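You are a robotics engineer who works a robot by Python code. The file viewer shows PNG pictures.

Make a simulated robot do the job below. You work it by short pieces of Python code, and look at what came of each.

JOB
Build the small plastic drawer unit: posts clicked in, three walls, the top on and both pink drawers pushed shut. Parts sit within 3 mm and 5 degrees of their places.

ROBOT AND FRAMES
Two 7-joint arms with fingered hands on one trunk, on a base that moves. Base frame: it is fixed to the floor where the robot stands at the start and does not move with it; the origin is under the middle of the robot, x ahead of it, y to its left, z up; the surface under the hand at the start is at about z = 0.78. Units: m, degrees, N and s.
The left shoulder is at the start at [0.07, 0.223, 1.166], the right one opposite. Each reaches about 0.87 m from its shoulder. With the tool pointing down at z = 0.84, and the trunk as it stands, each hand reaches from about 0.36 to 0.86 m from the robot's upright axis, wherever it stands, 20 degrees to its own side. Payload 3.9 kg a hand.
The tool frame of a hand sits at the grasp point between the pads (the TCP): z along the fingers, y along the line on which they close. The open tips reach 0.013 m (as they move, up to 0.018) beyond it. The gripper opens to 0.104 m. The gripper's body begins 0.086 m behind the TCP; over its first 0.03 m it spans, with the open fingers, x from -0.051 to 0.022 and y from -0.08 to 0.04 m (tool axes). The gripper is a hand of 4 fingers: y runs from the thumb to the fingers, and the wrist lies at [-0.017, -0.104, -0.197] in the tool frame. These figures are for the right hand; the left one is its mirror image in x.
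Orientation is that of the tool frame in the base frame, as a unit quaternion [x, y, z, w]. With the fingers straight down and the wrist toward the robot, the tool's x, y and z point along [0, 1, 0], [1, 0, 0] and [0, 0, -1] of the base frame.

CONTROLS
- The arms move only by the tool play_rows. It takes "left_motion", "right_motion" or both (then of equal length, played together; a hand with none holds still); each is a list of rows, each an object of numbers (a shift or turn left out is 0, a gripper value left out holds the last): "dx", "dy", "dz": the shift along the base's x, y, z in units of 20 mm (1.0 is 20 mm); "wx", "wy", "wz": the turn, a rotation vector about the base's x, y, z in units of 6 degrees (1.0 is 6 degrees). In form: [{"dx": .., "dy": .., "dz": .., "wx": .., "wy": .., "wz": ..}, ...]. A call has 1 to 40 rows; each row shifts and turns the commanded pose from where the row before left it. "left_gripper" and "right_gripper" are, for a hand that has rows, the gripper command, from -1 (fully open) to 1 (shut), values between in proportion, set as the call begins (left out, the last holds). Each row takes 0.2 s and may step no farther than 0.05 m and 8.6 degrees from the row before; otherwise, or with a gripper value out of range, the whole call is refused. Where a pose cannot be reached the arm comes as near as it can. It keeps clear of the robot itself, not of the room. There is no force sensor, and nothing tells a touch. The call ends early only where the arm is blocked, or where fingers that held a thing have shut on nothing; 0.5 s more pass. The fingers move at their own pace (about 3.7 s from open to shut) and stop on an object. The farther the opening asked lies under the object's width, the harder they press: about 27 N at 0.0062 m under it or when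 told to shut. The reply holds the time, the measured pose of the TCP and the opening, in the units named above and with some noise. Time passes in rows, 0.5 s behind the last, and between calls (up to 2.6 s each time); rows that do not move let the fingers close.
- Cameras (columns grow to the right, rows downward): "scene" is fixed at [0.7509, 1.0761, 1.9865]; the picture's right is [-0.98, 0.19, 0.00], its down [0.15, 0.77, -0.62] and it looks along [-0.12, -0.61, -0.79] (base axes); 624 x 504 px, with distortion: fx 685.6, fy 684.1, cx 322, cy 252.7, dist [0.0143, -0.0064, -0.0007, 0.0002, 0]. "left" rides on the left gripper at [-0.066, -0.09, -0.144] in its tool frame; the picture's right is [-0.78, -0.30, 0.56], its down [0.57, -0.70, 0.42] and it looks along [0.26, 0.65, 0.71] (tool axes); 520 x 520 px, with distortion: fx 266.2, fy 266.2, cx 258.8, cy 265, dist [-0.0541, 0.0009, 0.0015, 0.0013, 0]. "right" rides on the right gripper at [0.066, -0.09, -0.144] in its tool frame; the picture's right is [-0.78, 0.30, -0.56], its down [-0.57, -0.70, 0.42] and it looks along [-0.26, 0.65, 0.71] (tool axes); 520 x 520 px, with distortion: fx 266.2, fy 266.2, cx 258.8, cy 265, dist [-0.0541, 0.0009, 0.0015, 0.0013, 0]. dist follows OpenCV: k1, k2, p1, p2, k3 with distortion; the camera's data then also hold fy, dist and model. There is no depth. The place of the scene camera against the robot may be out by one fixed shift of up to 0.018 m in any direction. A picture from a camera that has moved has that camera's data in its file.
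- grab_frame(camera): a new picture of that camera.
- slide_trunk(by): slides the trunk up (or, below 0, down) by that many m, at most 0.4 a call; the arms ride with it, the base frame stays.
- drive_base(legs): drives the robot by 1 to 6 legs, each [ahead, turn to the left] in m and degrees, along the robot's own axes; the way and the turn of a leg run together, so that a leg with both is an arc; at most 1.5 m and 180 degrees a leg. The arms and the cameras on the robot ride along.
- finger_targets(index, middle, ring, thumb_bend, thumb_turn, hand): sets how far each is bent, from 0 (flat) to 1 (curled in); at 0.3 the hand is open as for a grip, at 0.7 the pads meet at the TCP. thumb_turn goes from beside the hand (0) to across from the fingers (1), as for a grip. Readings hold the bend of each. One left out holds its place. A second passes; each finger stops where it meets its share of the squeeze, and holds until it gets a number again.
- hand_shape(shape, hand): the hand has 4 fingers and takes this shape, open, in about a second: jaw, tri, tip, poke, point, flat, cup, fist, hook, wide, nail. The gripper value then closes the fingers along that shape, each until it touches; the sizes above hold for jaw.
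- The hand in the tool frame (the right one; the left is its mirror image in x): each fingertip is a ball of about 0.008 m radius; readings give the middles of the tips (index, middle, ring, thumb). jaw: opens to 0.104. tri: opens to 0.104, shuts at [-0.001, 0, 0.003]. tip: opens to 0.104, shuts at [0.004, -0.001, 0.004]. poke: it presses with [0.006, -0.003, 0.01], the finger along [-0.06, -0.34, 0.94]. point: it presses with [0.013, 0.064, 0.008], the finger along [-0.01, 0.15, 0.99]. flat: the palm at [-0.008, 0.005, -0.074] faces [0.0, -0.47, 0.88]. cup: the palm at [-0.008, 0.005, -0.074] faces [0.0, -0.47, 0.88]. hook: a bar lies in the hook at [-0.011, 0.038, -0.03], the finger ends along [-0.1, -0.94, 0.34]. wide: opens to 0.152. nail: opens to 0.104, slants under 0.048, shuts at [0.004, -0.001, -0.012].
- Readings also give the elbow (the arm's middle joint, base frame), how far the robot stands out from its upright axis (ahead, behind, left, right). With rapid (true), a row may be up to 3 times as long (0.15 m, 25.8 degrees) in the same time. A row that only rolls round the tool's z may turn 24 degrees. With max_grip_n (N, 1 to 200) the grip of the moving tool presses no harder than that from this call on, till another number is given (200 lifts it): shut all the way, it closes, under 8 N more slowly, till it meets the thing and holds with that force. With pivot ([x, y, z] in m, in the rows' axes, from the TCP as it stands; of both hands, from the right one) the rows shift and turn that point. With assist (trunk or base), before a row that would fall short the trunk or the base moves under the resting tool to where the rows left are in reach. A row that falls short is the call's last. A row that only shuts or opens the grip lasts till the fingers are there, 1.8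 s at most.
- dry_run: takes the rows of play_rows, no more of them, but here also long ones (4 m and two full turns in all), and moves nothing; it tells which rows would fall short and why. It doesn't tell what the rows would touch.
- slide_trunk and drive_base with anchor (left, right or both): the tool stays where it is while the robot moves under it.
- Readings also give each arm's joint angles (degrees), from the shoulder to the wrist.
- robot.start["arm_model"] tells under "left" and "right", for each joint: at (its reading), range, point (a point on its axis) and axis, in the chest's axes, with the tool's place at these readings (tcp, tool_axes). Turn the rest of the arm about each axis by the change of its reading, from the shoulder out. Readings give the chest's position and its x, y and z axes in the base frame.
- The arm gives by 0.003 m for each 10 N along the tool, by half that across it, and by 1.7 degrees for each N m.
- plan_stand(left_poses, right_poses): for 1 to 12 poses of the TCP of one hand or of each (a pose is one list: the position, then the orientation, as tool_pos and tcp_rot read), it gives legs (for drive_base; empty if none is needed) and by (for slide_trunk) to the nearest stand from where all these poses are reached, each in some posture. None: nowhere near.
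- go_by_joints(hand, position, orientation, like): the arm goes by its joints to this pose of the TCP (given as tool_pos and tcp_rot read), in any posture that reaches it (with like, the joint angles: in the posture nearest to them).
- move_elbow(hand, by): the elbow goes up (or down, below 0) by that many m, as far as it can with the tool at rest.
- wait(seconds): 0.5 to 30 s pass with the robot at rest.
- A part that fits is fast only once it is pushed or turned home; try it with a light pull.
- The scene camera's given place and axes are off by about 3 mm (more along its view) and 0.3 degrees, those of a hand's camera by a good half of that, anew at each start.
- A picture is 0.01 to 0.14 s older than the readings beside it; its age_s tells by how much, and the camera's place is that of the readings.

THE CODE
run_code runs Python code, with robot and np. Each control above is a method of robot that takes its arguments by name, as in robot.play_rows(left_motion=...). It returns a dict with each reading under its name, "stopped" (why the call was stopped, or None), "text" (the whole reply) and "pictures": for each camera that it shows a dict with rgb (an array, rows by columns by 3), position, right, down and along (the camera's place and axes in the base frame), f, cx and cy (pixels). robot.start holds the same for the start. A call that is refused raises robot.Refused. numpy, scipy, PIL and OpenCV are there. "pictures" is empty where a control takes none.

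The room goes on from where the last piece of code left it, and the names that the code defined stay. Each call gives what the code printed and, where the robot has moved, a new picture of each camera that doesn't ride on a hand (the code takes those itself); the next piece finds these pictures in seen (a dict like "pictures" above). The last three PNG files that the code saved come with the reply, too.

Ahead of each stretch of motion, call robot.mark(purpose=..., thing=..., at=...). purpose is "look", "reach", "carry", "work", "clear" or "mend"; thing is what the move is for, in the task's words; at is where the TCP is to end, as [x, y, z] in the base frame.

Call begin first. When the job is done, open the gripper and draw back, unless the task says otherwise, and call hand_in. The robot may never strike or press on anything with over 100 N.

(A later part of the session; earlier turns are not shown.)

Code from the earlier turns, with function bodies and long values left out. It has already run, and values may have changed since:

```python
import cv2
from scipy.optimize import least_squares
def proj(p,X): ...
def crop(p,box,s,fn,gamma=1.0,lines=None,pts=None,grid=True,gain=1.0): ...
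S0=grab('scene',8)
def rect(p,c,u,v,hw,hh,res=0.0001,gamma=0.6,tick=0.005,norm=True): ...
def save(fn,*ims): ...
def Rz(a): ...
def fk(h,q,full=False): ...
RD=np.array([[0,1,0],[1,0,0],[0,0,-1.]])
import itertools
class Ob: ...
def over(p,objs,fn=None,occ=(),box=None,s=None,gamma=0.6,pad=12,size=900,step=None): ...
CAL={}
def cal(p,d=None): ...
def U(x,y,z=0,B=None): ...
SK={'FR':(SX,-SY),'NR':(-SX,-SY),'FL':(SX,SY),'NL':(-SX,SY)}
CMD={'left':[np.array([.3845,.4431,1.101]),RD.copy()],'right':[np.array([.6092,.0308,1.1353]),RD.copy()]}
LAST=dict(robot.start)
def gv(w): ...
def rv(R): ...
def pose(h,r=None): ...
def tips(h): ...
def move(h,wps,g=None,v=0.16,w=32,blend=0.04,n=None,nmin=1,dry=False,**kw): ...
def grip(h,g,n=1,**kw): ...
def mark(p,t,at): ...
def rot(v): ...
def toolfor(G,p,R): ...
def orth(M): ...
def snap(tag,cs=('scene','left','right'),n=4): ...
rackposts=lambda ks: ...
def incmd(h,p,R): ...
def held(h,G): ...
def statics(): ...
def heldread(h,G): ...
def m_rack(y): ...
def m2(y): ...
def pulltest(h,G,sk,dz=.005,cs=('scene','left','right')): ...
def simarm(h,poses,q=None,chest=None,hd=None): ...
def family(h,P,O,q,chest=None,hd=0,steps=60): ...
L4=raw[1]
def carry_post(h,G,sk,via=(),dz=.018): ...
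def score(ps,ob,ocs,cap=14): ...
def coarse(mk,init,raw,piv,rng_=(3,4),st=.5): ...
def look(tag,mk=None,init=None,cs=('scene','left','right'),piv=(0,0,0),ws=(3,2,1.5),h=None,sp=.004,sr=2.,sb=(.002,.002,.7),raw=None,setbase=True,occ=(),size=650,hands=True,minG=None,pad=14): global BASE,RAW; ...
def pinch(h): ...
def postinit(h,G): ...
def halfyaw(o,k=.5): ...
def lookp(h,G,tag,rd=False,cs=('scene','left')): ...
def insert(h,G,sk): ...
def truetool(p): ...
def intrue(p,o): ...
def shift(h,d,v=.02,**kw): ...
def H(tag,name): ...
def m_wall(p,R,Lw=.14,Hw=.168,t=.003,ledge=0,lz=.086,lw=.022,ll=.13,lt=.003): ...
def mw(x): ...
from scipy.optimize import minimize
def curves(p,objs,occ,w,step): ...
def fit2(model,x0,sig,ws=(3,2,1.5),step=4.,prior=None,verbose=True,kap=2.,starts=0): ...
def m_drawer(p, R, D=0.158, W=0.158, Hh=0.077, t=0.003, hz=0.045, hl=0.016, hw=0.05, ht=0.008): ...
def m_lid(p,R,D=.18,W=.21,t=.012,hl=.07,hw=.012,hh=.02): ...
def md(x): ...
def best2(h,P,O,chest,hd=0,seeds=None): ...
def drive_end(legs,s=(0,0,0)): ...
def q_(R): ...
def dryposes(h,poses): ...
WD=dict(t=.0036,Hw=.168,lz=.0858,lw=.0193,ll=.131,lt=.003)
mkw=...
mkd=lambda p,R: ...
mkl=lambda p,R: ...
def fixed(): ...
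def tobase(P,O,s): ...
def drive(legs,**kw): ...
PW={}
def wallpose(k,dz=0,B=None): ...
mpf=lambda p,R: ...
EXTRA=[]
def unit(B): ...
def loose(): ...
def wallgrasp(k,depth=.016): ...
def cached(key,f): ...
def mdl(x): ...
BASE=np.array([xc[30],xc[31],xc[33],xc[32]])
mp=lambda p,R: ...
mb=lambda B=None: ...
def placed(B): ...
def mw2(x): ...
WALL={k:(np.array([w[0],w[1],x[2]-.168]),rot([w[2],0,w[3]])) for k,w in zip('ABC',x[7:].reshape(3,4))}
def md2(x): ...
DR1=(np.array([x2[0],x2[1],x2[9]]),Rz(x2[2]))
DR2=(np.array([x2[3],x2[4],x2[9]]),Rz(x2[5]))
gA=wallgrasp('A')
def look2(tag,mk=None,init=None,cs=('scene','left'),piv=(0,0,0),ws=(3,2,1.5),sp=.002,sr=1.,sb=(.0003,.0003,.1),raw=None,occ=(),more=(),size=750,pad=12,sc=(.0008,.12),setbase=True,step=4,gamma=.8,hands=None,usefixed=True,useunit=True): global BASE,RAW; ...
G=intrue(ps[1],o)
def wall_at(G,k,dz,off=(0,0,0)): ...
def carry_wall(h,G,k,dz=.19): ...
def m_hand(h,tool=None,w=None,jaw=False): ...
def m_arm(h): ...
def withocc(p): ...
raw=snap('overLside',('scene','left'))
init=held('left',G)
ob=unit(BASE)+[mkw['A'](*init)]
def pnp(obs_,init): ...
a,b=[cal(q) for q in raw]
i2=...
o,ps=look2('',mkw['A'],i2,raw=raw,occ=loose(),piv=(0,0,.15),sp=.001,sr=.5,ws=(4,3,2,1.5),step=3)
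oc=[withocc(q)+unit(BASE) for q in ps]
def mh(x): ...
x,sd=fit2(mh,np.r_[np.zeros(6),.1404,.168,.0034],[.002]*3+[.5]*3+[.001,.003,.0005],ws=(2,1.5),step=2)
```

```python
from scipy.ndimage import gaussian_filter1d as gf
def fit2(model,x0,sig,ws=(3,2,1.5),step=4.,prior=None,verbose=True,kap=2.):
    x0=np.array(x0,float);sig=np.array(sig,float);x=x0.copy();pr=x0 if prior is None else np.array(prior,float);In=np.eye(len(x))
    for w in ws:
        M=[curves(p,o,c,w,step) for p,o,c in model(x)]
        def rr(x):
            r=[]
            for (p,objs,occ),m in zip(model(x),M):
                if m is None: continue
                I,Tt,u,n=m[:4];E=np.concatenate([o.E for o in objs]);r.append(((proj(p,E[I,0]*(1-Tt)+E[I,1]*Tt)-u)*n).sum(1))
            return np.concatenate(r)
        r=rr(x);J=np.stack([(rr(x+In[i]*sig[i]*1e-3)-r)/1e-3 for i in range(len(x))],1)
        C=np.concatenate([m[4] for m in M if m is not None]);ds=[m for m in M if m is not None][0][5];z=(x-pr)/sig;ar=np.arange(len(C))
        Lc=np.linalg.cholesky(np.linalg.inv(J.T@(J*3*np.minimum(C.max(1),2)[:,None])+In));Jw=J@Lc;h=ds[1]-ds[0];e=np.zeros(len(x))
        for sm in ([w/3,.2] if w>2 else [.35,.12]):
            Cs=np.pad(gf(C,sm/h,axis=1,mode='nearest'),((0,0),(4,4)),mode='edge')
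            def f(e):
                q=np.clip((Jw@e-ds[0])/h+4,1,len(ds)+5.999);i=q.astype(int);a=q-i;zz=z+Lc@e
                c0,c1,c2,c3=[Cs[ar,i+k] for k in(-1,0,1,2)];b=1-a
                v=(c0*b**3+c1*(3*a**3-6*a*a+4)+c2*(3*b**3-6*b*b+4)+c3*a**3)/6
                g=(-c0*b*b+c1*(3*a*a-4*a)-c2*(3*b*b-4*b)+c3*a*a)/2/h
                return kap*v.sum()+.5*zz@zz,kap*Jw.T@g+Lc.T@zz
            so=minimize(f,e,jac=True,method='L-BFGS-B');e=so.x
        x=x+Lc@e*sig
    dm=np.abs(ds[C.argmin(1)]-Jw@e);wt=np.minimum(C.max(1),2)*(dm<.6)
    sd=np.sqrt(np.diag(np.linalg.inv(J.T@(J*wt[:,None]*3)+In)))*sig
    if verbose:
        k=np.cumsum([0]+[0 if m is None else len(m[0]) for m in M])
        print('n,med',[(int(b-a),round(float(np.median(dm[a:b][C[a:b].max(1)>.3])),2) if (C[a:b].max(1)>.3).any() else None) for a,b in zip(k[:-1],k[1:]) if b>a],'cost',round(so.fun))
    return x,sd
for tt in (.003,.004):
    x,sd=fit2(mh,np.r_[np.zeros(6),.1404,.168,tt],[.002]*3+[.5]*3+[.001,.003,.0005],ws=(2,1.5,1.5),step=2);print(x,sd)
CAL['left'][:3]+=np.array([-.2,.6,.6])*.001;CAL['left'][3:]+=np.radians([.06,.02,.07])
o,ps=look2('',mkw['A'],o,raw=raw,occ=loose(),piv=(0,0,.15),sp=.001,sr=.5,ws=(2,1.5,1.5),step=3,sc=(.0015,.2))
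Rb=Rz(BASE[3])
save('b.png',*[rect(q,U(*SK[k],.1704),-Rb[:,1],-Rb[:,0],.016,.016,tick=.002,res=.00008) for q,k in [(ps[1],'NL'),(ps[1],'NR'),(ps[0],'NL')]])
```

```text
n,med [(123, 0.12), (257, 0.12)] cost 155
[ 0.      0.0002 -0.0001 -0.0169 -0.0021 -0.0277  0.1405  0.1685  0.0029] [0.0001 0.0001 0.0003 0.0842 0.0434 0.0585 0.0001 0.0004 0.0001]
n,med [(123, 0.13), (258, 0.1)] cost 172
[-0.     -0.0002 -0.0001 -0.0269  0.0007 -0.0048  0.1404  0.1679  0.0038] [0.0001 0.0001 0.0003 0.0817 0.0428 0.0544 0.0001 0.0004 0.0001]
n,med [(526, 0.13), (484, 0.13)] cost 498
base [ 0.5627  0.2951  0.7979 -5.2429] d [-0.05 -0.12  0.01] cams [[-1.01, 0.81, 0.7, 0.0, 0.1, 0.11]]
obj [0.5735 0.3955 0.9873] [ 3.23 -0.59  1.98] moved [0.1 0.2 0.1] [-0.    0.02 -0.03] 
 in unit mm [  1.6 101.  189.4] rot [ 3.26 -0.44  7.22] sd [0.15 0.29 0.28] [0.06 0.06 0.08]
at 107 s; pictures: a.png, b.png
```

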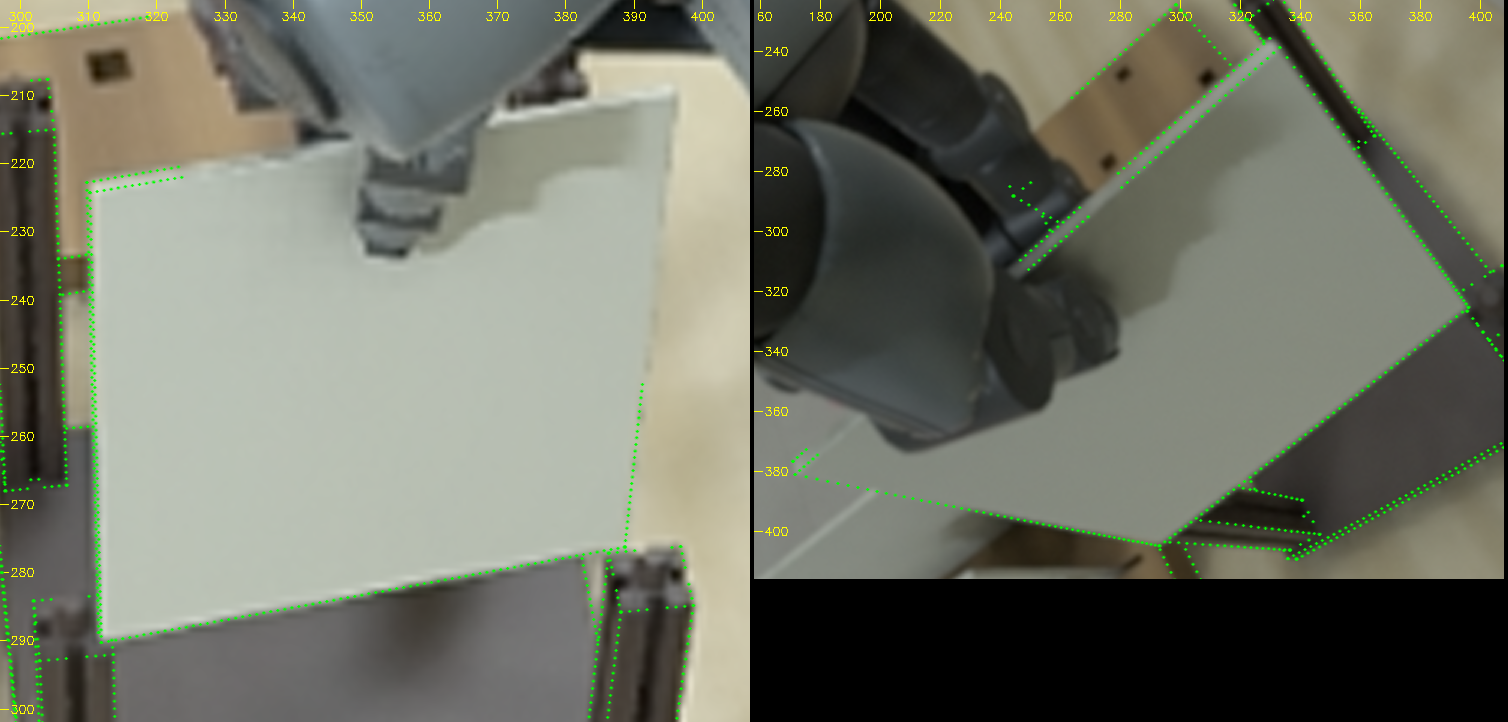

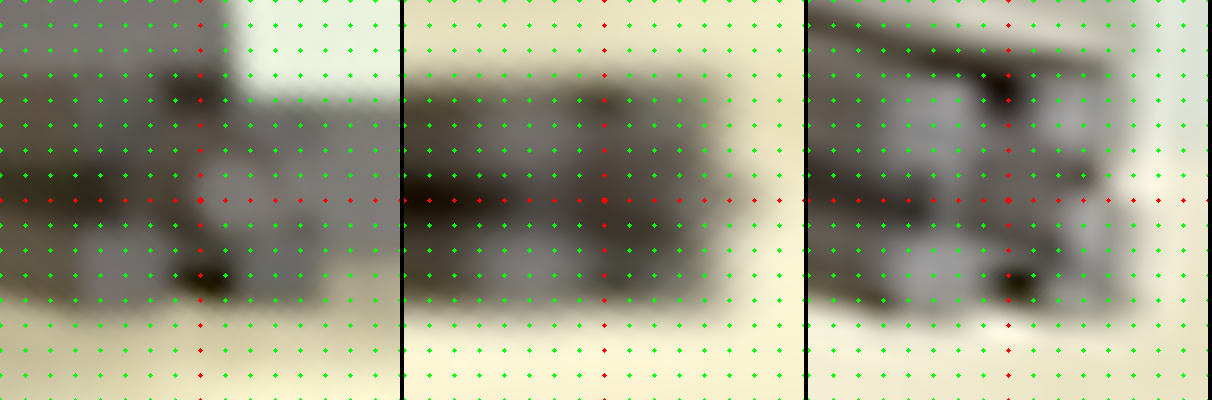

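```python
WD.update(t=.003,Hw=.1684)
def ends(o,k):
    L_=.085 if k=='B' else .07;p,R=wallpose(k,.1704)
    e=np.array([R.T@(o[0]+o[1]@[s*L_,0,0]-p)-[s*L_,0,0] for s in(-1,1)]);print('ends mm (along,across,up)',(e*1000).round(1).tolist(),'rot',rv(R.T@o[1]).round(2));return e
def lookw(h,G,k,tag,rd=False,ws=(4,3,2,1.5,1.5),cs=('scene','left')):
    o,ps=look2(tag,mkw[k],(heldread if rd else held)(h,G),cs=cs,occ=loose(),piv=(0,0,.15),sp=.001,sr=.6,ws=ws,step=3,sc=(.0012,.18))
    P,O=truetool([p for p in ps if p['name']==h][0]);print('in hand',(O.T@(o[0]-P)*1000).round(1),rv(O.T@o[1]@Rz(-90)@RD).round(2),'tips',LAST[h+'_fingertips'])
    return o,ps,ends(o,k)
P,O=truetool(ps[1]);print('in hand',(O.T@(o[0]-P)*1000).round(1),rv(O.T@o[1]@Rz(-90)@RD).round(2))
G=incmd('left',*o)
dryposes('left',[wall_at(G,'A',z) for z in (.182,.12,.06,0)])
move('left',[wall_at(G,'A',.187),wall_at(G,'A',.181)],v=.025,w=12,blend=.002)
o,ps,e=lookw('left',G,'A','Aalign')
```

```text
in hand [ -0.8  -9.1 150.8] [ 2.97 -0.1  -8.03]
every row is in reach
left t 109.3 pos [0.5695 0.3855 1.1295] err mm [-0.4  0.4 -0.6] deg [ 0.22 -0.27  0.05] open 0.0003 q [-38.6, 68.5, 77.5, 118.8, 130.9, -104.1, -41.4] stop None
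n,med [(503, 0.13), (493, 0.13)] cost 469
base [ 0.5626  0.295   0.7979 -5.2406] d [-0.08 -0.07  0.  ] cams [[-0.2, -0.22, 0.77, -0.12, -0.01, 0.05]]
obj [0.5713 0.3867 0.9785] [ 0.21 -0.25 -4.47] moved [-0.4 -0.6 -0.4] [ 0.22 -0.24  0.77] 
 in unit mm [  0.3  92.1 180.6] rot [ 0.22 -0.24  0.77] sd [0.16 0.29 0.3 ] [0.06 0.07 0.08]
in hand [  0.3  -9.7 151. ] [ 3.09  0.22 -8.45] tips [[-0.0075, 0.0066, 0.0032], [0.011, 0.0045, 0.0027], [0.0299, -0.0038, -0.0644], [-0.001, -0.0091, 0.0018]]
ends mm (along,across,up) [[0.3, -0.8, 9.9], [0.3, 1.0, 10.5]] rot [ 0.22 -0.24  0.77]
at 109 s; pictures: scene, a.png
```

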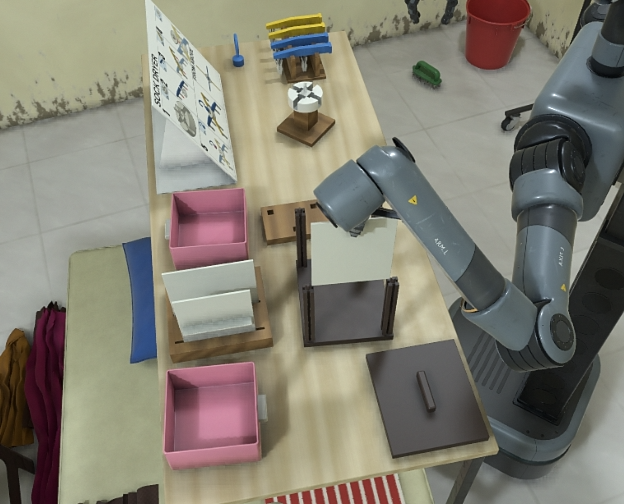

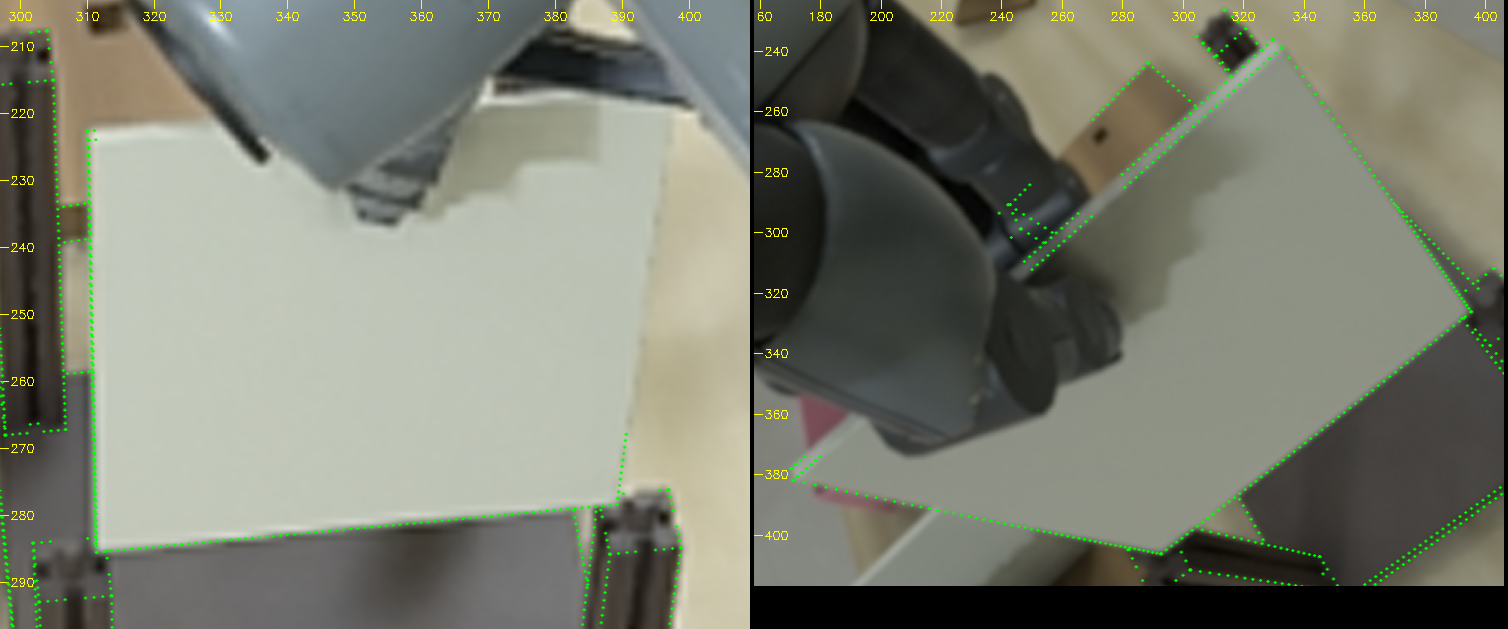

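```python
def nudge(h,o,k,e,up,aim=(0,0),dyaw=0,v=.02,gain=1.,nmin=3):
    p,R=wallpose(k);L_=.085 if k=='B' else .07
    yaw=-np.degrees((e[1,1]-e[0,1])/(2*L_))*gain+dyaw;d=R@np.r_[(np.array(aim)-e.mean(0)[:2])*gain,up-e[:,2].mean()]
    G=incmd(h,*o);t=toolfor(G,o[0]+d,Rz(yaw)@o[1])
    move(h,[(t[0]-[0,0,d[2]*(.6 if up>0 else .85)],t[1]),t],v=v,nmin=nmin,blend=.001);return G
G=nudge('left',o,'A',e,.002,aim=(0,.0002),dyaw=-.15)
o,ps,e=lookw('left',G,'A','Amouth',ws=(3,2,1.5,1.5))
```

```text
left t 110.6 pos [0.5697 0.3845 1.1207] err mm [ 0.1 -0.7 -1.2] deg [ 0.21 -0.3  -0.18] open 0.0003 q [-38.5, 67.9, 76.2, 119.1, 130.6, -104.1, -42.9] stop None
n,med [(488, 0.13), (492, 0.25)] cost 450
base [ 0.5626  0.2951  0.7979 -5.2387] d [0.02 0.01 0.  ] cams [[-0.72, -0.72, 0.79, -0.08, 0.11, 0.18]]
obj [0.5712 0.3861 0.9702] [ 0.3  -0.15 -5.78] moved [ 0.5 -1.  -0.1] [ 0.09  0.1  -0.39] 
 in unit mm [  0.2  91.4 172.3] rot [ 0.31 -0.14 -0.54] sd [0.2  0.3  0.29] [0.06 0.07 0.08]
in hand [  0.4  -9.6 151.2] [ 3.11  0.11 -8.42] tips [[-0.0075, 0.0066, 0.0032], [0.011, 0.0045, 0.0027], [0.0299, -0.0038, -0.0644], [-0.001, -0.0091, 0.0018]]
ends mm (along,across,up) [[0.2, 0.1, 1.7], [0.2, -1.2, 2.0]] rot [ 0.31 -0.14 -0.54]
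at 111 s; pictures: scene, a.png
```

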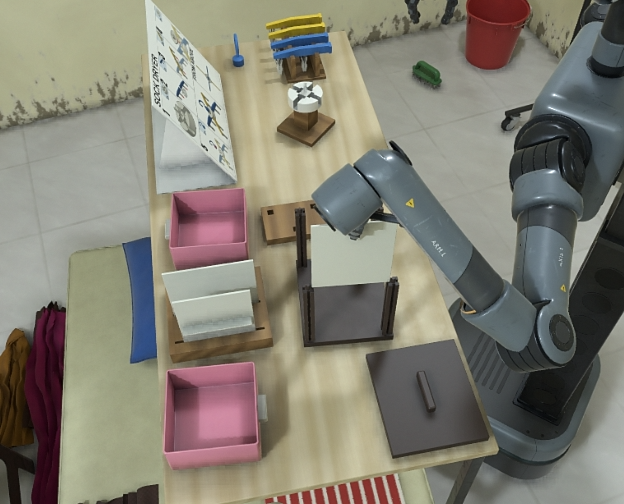

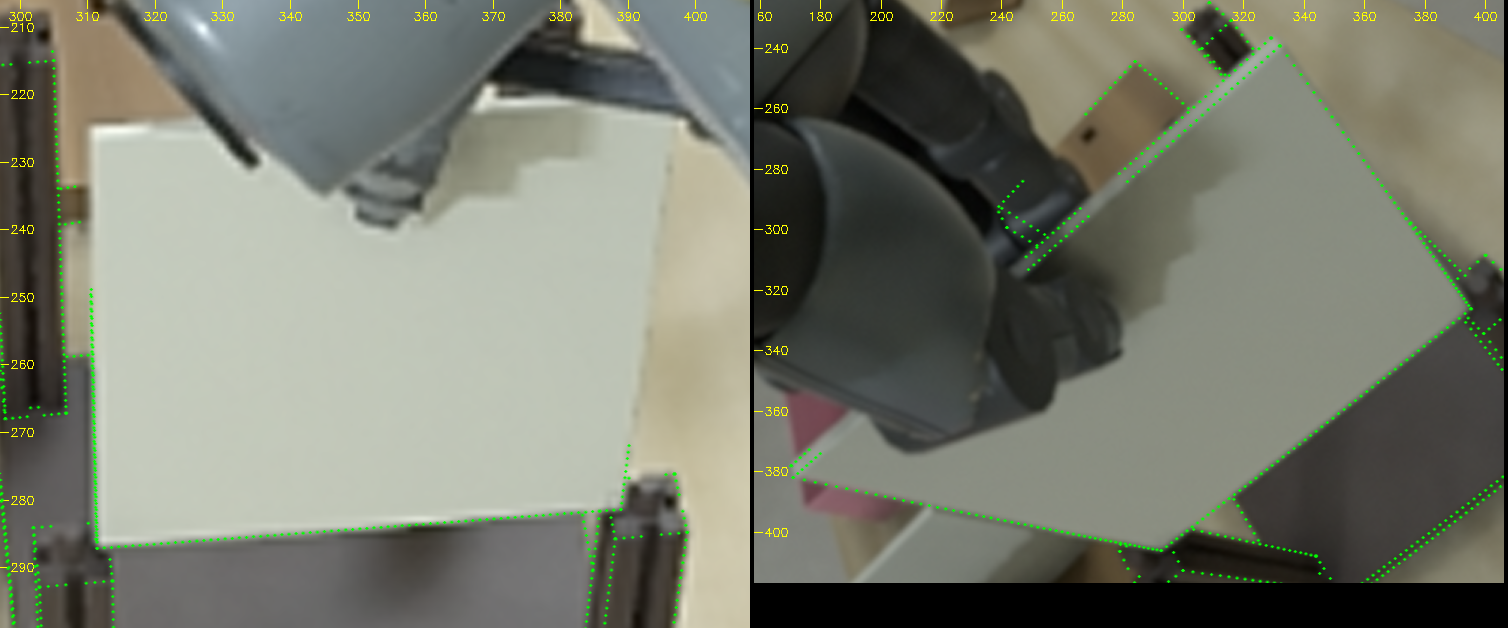

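```python
G=nudge('left',o,'A',e,.0011,aim=(0,.0002),nmin=2)
o,ps,e=lookw('left',G,'A','Amouth2',ws=(3,2,1.5,1.5))
```

```text
left t 111.2 pos [0.5688 0.3869 1.1219] err mm [-0.6  0.9  0.8] deg [ 0.1  -0.28 -0.25] open 0.0003 q [-38.6, 67.5, 76.5, 119.4, 130.4, -104.1, -42.6] stop None
n,med [(501, 0.13), (495, 0.13)] cost 468
base [ 0.5626  0.295   0.7979 -5.2424] d [-0.01 -0.02 -0.  ] cams [[-1.59, -0.69, 1.35, -0.12, 0.22, 0.14]]
obj [0.5708 0.3873 0.9701] [ 0.41 -0.17 -5.23] moved [-0.3  0.1  0.7] [ 0.11 -0.02  0.01] 
 in unit mm [ -0.3  92.6 172.2] rot [ 0.42 -0.16  0.01] sd [0.15 0.31 0.29] [0.06 0.06 0.08]
in hand [  0.5  -9.7 151.2] [ 3.18  0.2  -8.44] tips [[-0.0075, 0.0066, 0.0032], [0.011, 0.0045, 0.0027], [0.0299, -0.0038, -0.0644], [-0.001, -0.0091, 0.0018]]
ends mm (along,across,up) [[-0.3, 0.6, 1.6], [-0.3, 0.6, 1.9]] rot [ 0.42 -0.16  0.01]
at 111 s; pictures: scene, a.png
```

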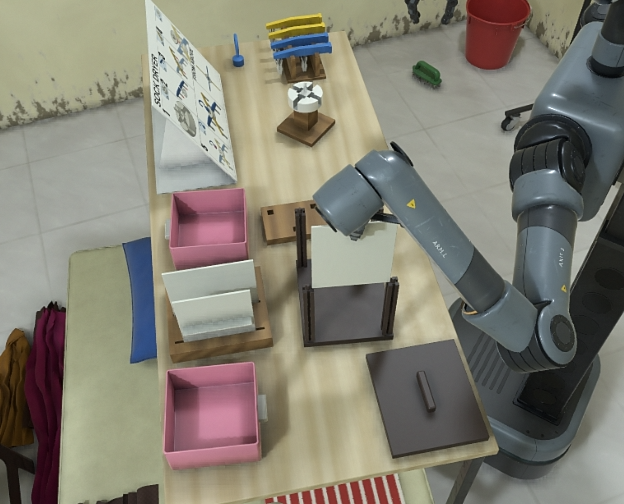

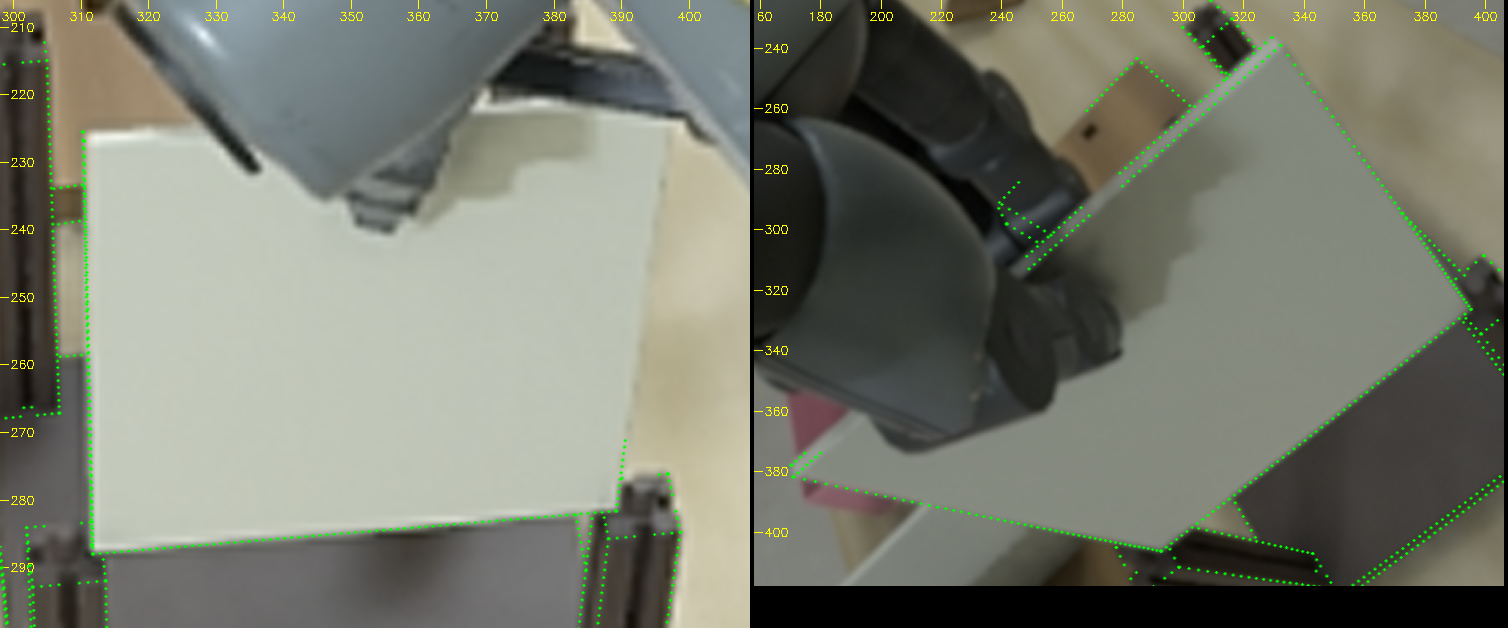

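```python
G=incmd('left',*o)
shift('left',[.0001,-.0002,-.0055],nmin=3)
o,ps,e=lookw('left',G,'A','Aenter')
```

```text
left t 112.3 pos [0.5693 0.386  1.1158] err mm [-0.2  0.2  0.2] deg [ 0.2  -0.4  -0.25] open 0.0003 q [-38.7, 66.8, 75.8, 120.0, 129.8, -103.7, -43.1] stop None
n,med [(496, 0.13), (495, 0.13)] cost 474
base [ 0.5626  0.295   0.7979 -5.2449] d [ 0.02  0.02 -0.  ] cams [[-0.48, -0.3, 1.08, -0.03, 0.14, 0.16]]
obj [0.5713 0.3871 0.9638] [ 0.32 -0.44 -5.26] moved [-0.4  0.3 -0.8] [-0.08 -0.27 -0.03] 
 in unit mm [  0.2  92.5 165.8] rot [ 0.34 -0.42 -0.02] sd [0.17 0.29 0.29] [0.06 0.07 0.08]
in hand [  1.   -9.8 151.3] [ 3.2   0.41 -8.45] tips [[-0.0075, 0.0066, 0.0032], [0.011, 0.0045, 0.0027], [0.0299, -0.0038, -0.0644], [-0.001, -0.0091, 0.0018]]
ends mm (along,across,up) [[0.2, 0.5, -5.1], [0.2, 0.5, -4.1]] rot [ 0.34 -0.42 -0.02]
at 112 s; pictures: scene, a.png
```

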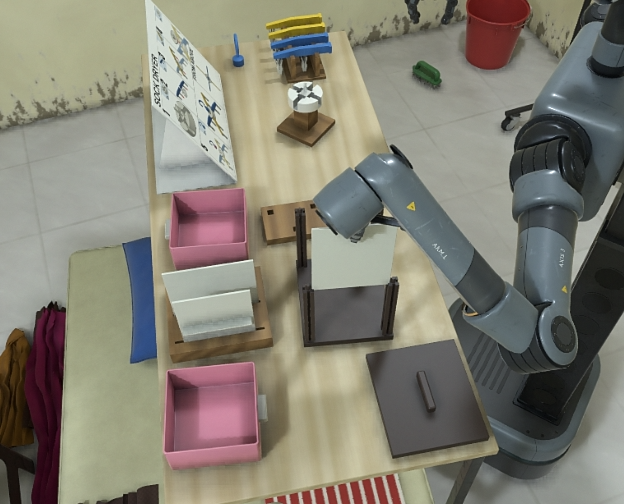

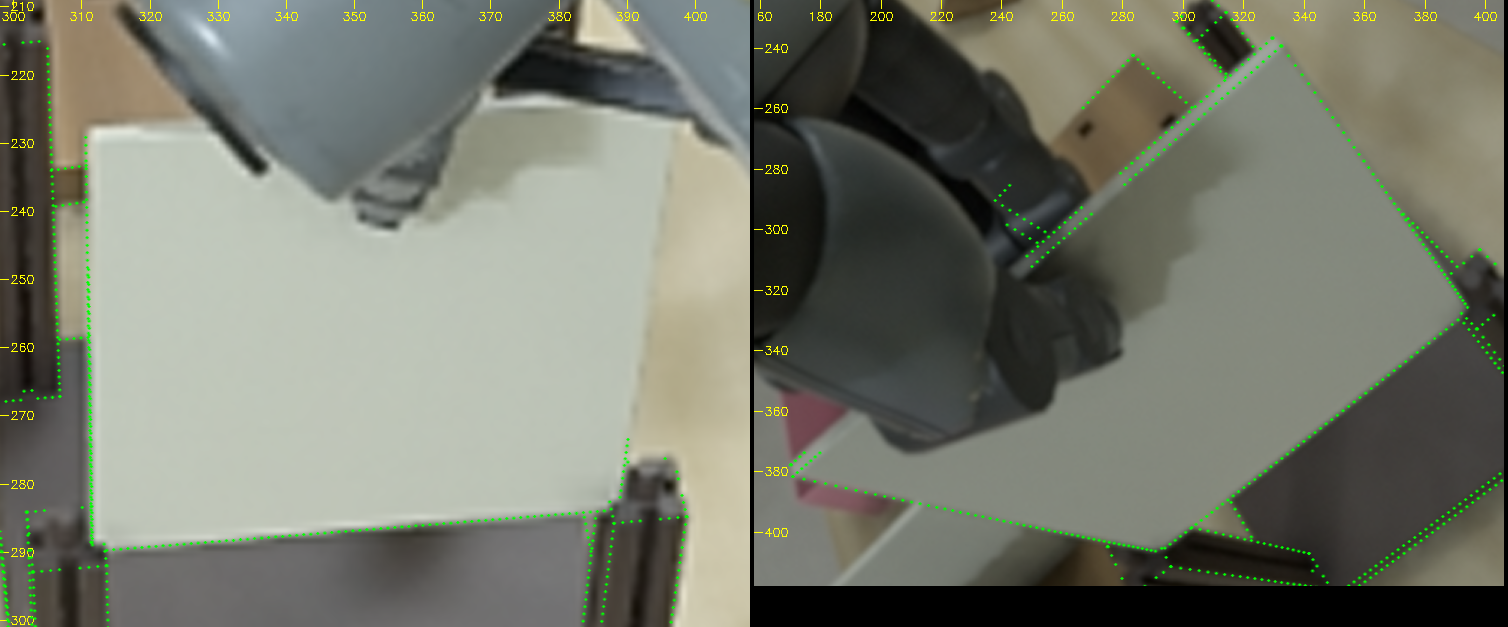

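```python
def slide_down(h,o,k):
    G=incmd(h,*o);mark('carry','wall',wall_at(G,k,0)[0])
    move(h,[wall_at(G,k,.15),wall_at(G,k,.081)],v=.07)
    if pose(h)[0][2]-CMD[h][0][2]<.0027: move(h,[wall_at(G,k,.006),wall_at(G,k,-.0025)],v=.07)
    return G
G=slide_down('left',o,'A');print(LAST['left_elbow'])
o,ps,e=lookw('left',G,'A','Adown',rd=True)
```

```text
left t 114.5 pos [0.5709 0.3868 1.031 ] err mm [0.4 0.7 0.2] deg [-0.06 -0.67 -0.28] open 0.0003 q [-40.9, 58.4, 65.3, 124.9, 121.0, -97.8, -51.6] stop None
left t 116.4 pos [0.5703 0.3857 0.9496] err mm [-0.2 -0.4  2.3] deg [-0.07 -0.79 -0.27] open 0.0003 q [-43.8, 53.7, 54.3, 126.0, 112.5, -90.4, -60.1] stop None
[0.2981, 0.6347, 1.0698]
n,med [(489, 0.13), (695, 0.13)] cost 581
base [ 0.5628  0.2952  0.7979 -5.3133] d [ 0.19  0.17 -0.07] cams [[-0.19, -0.45, -0.63, -0.03, -0.09, 0.28]]
obj [0.5675 0.3882 0.7998] [ 0.02  0.43 -5.56] moved [-2.4  1.6  2.1] [-0.    1.22 -0.04] 
 in unit mm [-3.9 93.   1.9] rot [-0.    0.43 -0.25] sd [0.41 0.31 0.37] [0.07 0.16 0.12]
in hand [ -4.  -10.4 149.9] [ 3.39 -0.53 -8.14] tips [[-0.0075, 0.0066, 0.0032], [0.011, 0.0045, 0.0027], [0.0299, -0.0038, -0.0644], [-0.0004, -0.0086, 0.0018]]
ends mm (along,across,up) [[-3.9, 1.3, -168.0], [-3.9, 0.7, -169.0]] rot [-0.    0.43 -0.25]
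at 116 s; pictures: scene, a.png
```

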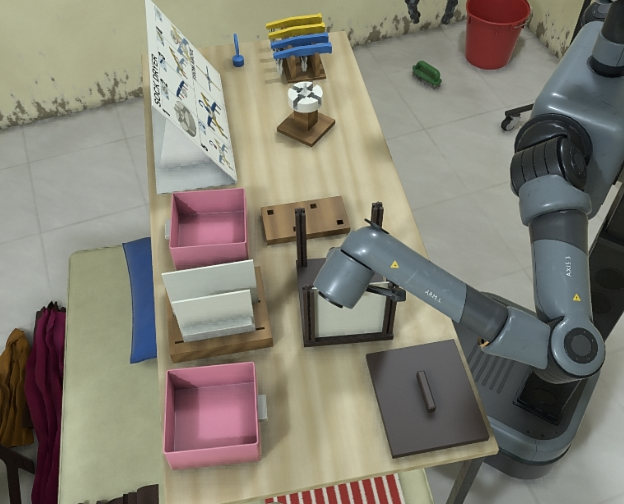

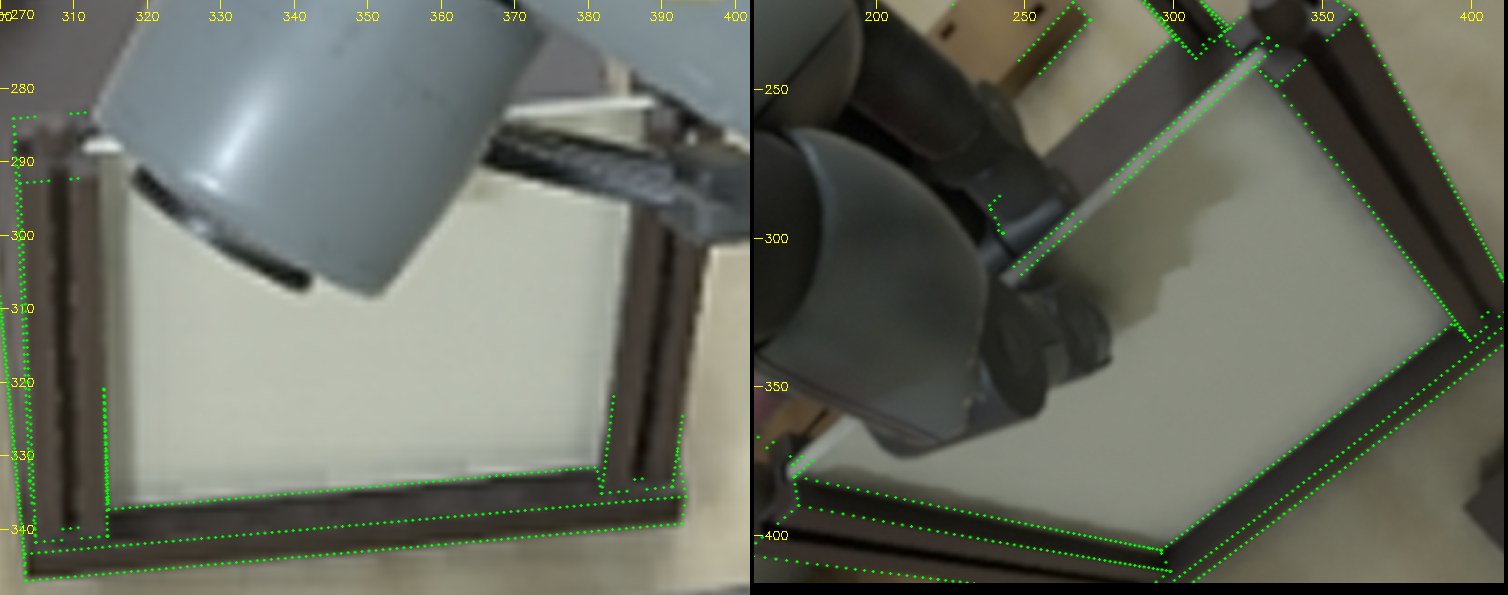

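```python
GW=(np.array([.0005,-.0097,.1512]),rot([3.15,.2,-8.0])@(Rz(-90)@RD).T)
c=CMD['left'][0].copy();mark('clear','wall',c+[0,0,.08])
move('left',[c+[0,0,.002]],g=gv(.024));PW['A']=1
gC=toolfor(GW,*WALL['C']);gC=(gC[0]+[-.001,-.0002,.0008],gC[1]);print(gC[0])
mark('reach','wall',gC[0])
move('left',[(c+[0,0,.04],CMD['left'][1]),c+[0,0,.085],(gC[0]+[0,0,.09],gC[1]),gC[0]+[0,0,.036]],blend=[.02,.025,.03])
raw=snap('overC',('scene','left'));raw[1]['mask']=L4['mask']
o,ps=look2('overC',mkw['C'],WALL['C'],raw=raw,more=[mkw['B'](*WALL['B']),mkd(*DR1),mkd(*DR2)],piv=(0,0,.15),sp=.0005,sr=.2,ws=(4,3,2,1.5),sb=(.001,.001,.3));intrue(ps[1],o)
dryposes('left',[gC,(gC[0]+[0,0,.2],gC[1])]+[wall_at(GW,'C',z) for z in (.21,.12,.06,0)]);print(LAST['left_elbow'])
over(ps[1],unit(BASE),'b.png',box=(260,0,520,300),size=1000,occ=loose())
```

```text
left t 117.2 pos [0.5691 0.3867 0.9497] err mm [-1.4  0.6  0.4] deg [-0.02 -0.34 -0.4 ] open 0.0051 q [-43.7, 53.8, 54.2, 125.7, 112.7, -90.7, -59.8] stop None
[0.8201 0.3521 0.9388]
left t 120.7 pos [0.8202 0.3542 0.9745] err mm [ 0.1  2.1 -0.3] deg [ 0.02 -0.4  -0.12] open 0.0257 q [21.1, 81.6, -3.1, 61.5, 115.0, -90.7, -73.6] stop None
n,med [(777, 0.24), (1084, 0.25)] cost 874
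base [ 0.5625  0.2952  0.7979 -5.3051] d [-0.35  0.02  0.01] cams [[0.25, 0.39, -0.46, 0.03, -0.08, 0.19]]
obj [0.8219 0.3516 0.7862] [-0.65 -0.26  0.17] moved [-0.6 -0.3 -0.3] [-0.2  -0.26  0.06] 
 in unit mm [253.1  80.1 -11.7] rot [-0.64 -0.29  5.47] sd [0.13 0.19 0.3 ] [0.1  0.1  0.09]
tool err mm [0.3 1.5 0.3] [-0.05 -0.41 -0.2 ]
every row is in reach
[0.5017, 0.5151, 1.1424]
at 121 s; pictures: scene, a.png, b.png
```

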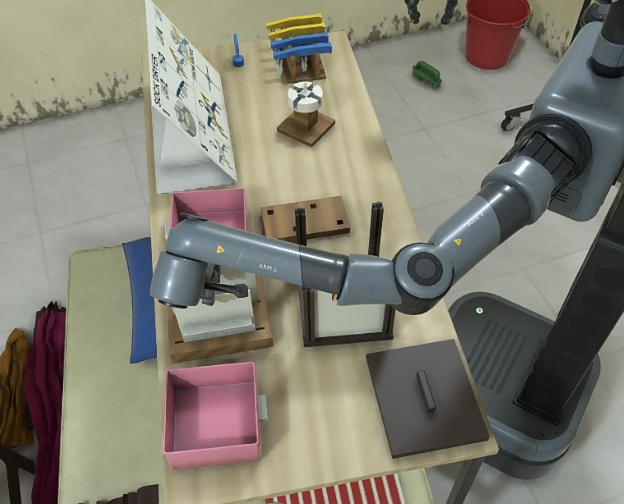

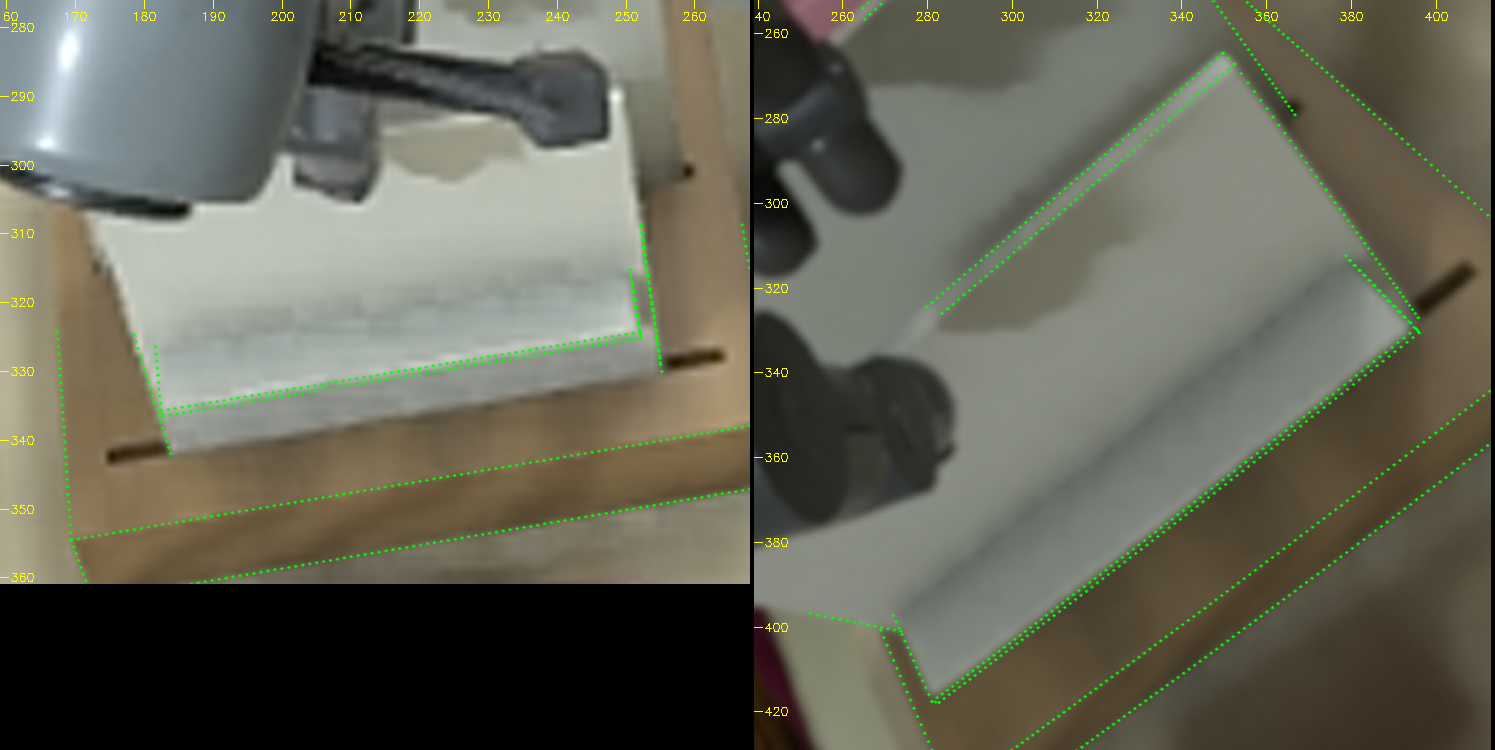

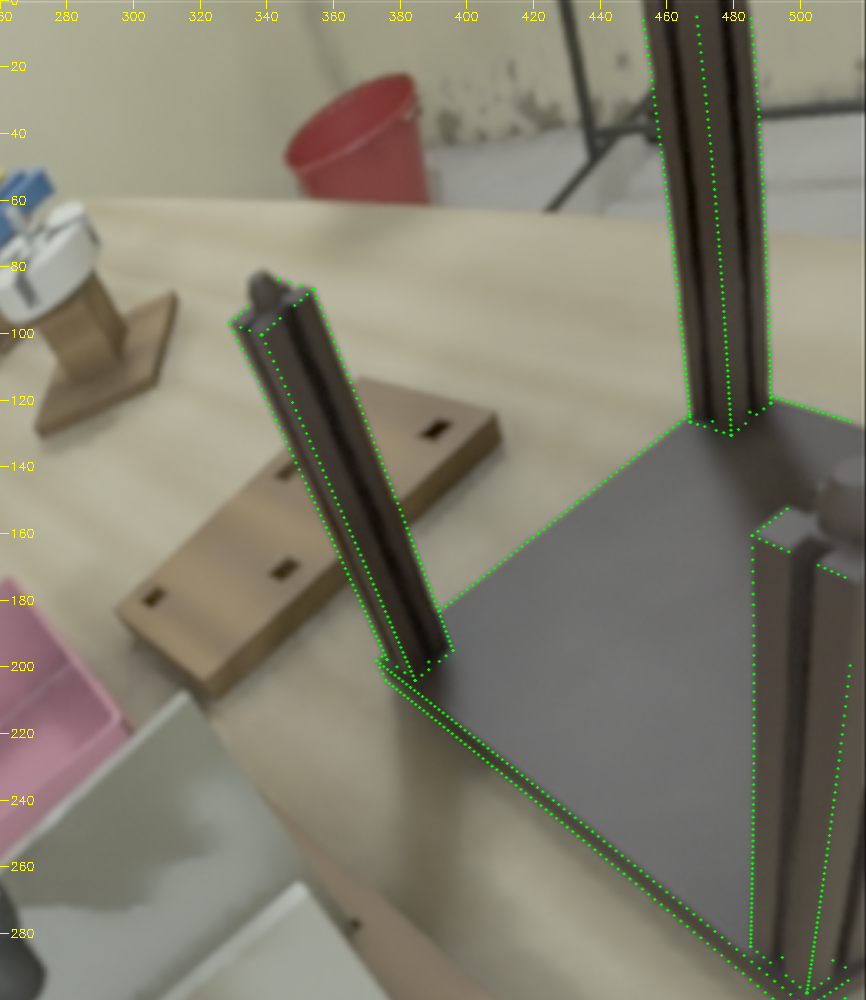

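```python
move('left',[gC[0]+[.0003,-.0014,0]],v=.08)
grip('left',1);tips('left')
carry_wall('left',GW,'C',dz=.189);INRACK=['B'];tips('left')
raw=snap('overRside',('scene','left'))
def coarse3(mk,init,raw,piv,ra=(-4,4.1,.75),rb=(-1,1.1,1),rc=(-7,7.1,1.)):
    ps=[cal(q) for q in raw];ocs=[withocc(q)+unit(BASE) for q in ps];c=init[0]+init[1]@np.array(piv);out=[]
    for q in ps: q['f32']=cv2.GaussianBlur(q['rgb'].astype(np.float32),(0,0),1.)
    for r in itertools.product(np.arange(*ra),np.arange(*rb),np.arange(*rc)):
        R=init[1]@rot(r);p=c-R@np.array(piv);out.append((score(ps,mk(p,R),[[]]*len(ps)),r,p,R))
    out.sort(key=lambda t:-t[0]);print('coarse',[(round(t[0]),np.round(t[1],1).tolist()) for t in out[:3]]);return out[0][2:]
init=coarse3(mkw['C'],held('left',GW),raw,(0,0,.148))
o,ps=look2('',mkw['C'],init,raw=raw,occ=loose(),piv=(0,0,.15),sp=.001,sr=.6,ws=(4,3,2,1.5,1.5),step=3,sc=(.0012,.18));e=ends(o,'C')
```

```text
left t 122.0 pos [0.8217 0.3515 0.9381] err mm [ 1.3  0.8 -0.7] deg [-0.21 -0.39 -0.24] open 0.0257 q [20.0, 78.6, -3.9, 60.7, 113.3, -88.4, -75.9] stop None
left t 124.1 pos [0.8216 0.3514 0.9383] err mm [ 1.2  0.7 -0.5] deg [-0.09 -0.28 -0.24] open 0.0 q [19.9, 78.6, -3.9, 60.8, 113.3, -88.3, -75.9] stop None
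left tips [[-0.0068, 0.0079, 0.0034], [0.0101, 0.0046, 0.0035], [0.0296, -0.0065, -0.0604], [0.0004, -0.0082, 0.0032]] bend [0.7, 0.71, 0.99, 0.7, 1.0]
left t 128.6 pos [0.5535 0.2043 1.1397] err mm [0.4 1.9 1.3] deg [ 0.22 -0.49  0.11] open 0.0 q [-11.7, 84.0, 47.7, 126.7, 124.5, -85.1, -21.5] stop None
left tips [[-0.0068, 0.0079, 0.0034], [0.0115, 0.0043, 0.0041], [0.0302, -0.0039, -0.065], [0.0004, -0.0082, 0.0032]] bend [0.7, 0.71, 1.0, 0.7, 1.0]
coarse [(272, [1.2, 0.0, 2.0]), (268, [2.0, 0.0, 1.0]), (264, [2.0, 1.0, 1.0])]
n,med [(688, 0.13), (598, 0.25)] cost 779
base [ 0.5627  0.2952  0.7979 -5.259 ] d [ 0.18 -0.07  0.05] cams [[-1.31, -1.7, 3.22, -0.44, 0.1, 0.16]]
obj [0.5549 0.2065 0.9862] [ 1.96 -0.27 -3.3 ] moved [ 0.2 -2.2 -0.8] [ 0.72 -0.19  0.01] 
 in unit mm [  0.4 -89.  188.3] rot [ 1.97 -0.18  1.96] sd [0.2  0.38 0.27] [0.07 0.08 0.08]
ends mm (along,across,up) [[0.5, 0.6, 17.6], [0.4, 5.4, 18.1]] rot [ 1.97 -0.18  1.96]
at 129 s; pictures: scene, a.png
```

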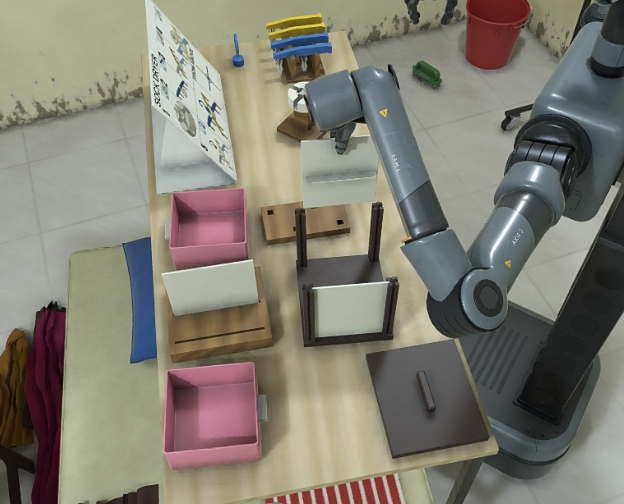

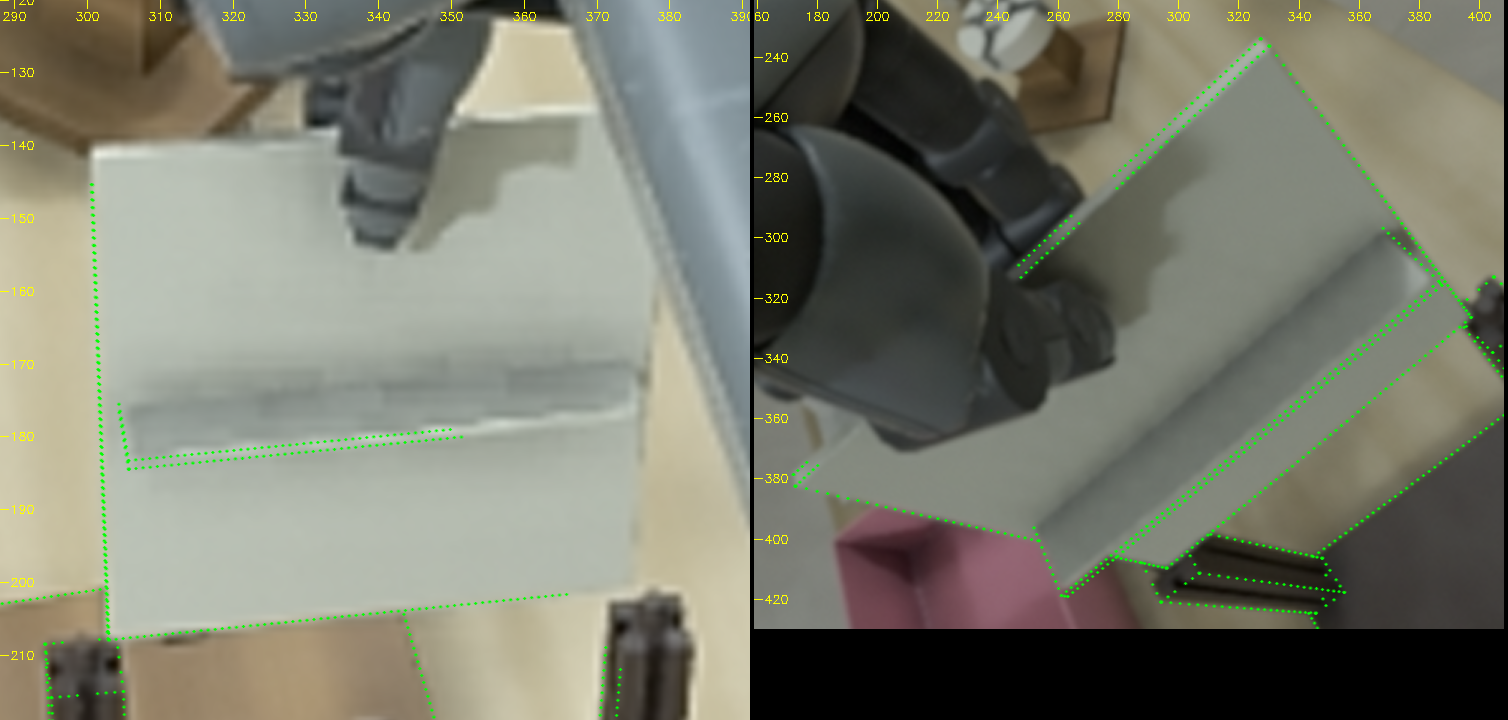

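```python
def noedge(o): o.E=o.E[:0];return o
def unit(B): return [mb(B)]+placed(B)+[noedge(mkw[k](*wallpose(k,.0005,B))) for k in PW]+[f(B) for f in EXTRA]
o,ps=look2('',mkw['C'],o,raw=raw,occ=loose(),piv=(0,0,.15),sp=.001,sr=.6,ws=(3,2,1.5,1.5),step=3,sc=(.0012,.18));e=ends(o,'C')
G=incmd('left',*o)
move('left',[wall_at(G,'C',.185),wall_at(G,'C',.179)],v=.025,w=8,blend=.002)
o,ps,e=lookw('left',G,'C','Calign')
Rb=Rz(BASE[3])
save('b.png',*[rect(q,U(*SK[k],.1704),-Rb[:,1],-Rb[:,0],.014,.014,tick=.002,res=.00008) for q,k in [(ps[1],'NR'),(ps[1],'FR'),(ps[0],'NR'),(ps[0],'FR')]])
```

```text
n,med [(613, 0.13), (567, 0.22)] cost 736
base [ 0.5626  0.2953  0.7979 -5.2507] d [-0.06  0.11  0.01] cams [[-1.71, -0.51, 1.49, -0.24, 0.13, 0.14]]
obj [0.5552 0.2074 0.987 ] [ 1.84 -0.26 -3.32] moved [0.2 1.2 0.8] [-0.12  0.   -0.02] 
 in unit mm [  0.6 -88.2 189.1] rot [ 1.85 -0.18  1.93] sd [0.2  0.35 0.26] [0.07 0.08 0.09]
ends mm (along,across,up) [[0.7, 1.4, 18.5], [0.6, 6.1, 19.0]] rot [ 1.85 -0.18  1.93]
left t 130.0 pos [0.5531 0.2033 1.1289] err mm [ 0.1 -0.3  0.5] deg [-0.04 -0.66 -0.37] open 0.0 q [-12.0, 81.3, 46.8, 127.1, 124.7, -84.9, -24.9] stop None
n,med [(595, 0.13), (566, 0.25)] cost 670
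base [ 0.5626  0.2952  0.7979 -5.2575] d [-0.04 -0.03 -0.01] cams [[-1.06, -0.03, 0.08, -0.08, 0.15, 0.17]]
obj [0.5539 0.2032 0.9769] [-0.19  0.05 -5.66] moved [-0.1  0.  -0. ] [-0.19  0.04 -0.41] 
 in unit mm [ -0.2 -92.5 179. ] rot [-0.19  0.04 -0.4 ] sd [0.22 0.33 0.26] [0.07 0.09 0.09]
in hand [ -1.2 -12.3 151.9] [ 4.54 -0.15 -9.96] tips [[-0.0068, 0.0079, 0.0034], [0.0115, 0.0043, 0.0041], [0.0302, -0.0039, -0.065], [0.0004, -0.0082, 0.0032]]
ends mm (along,across,up) [[-0.2, 0.0, 8.6], [-0.2, -1.0, 8.5]] rot [-0.19  0.04 -0.4 ]
at 130 s; pictures: scene, a.png, b.png
```

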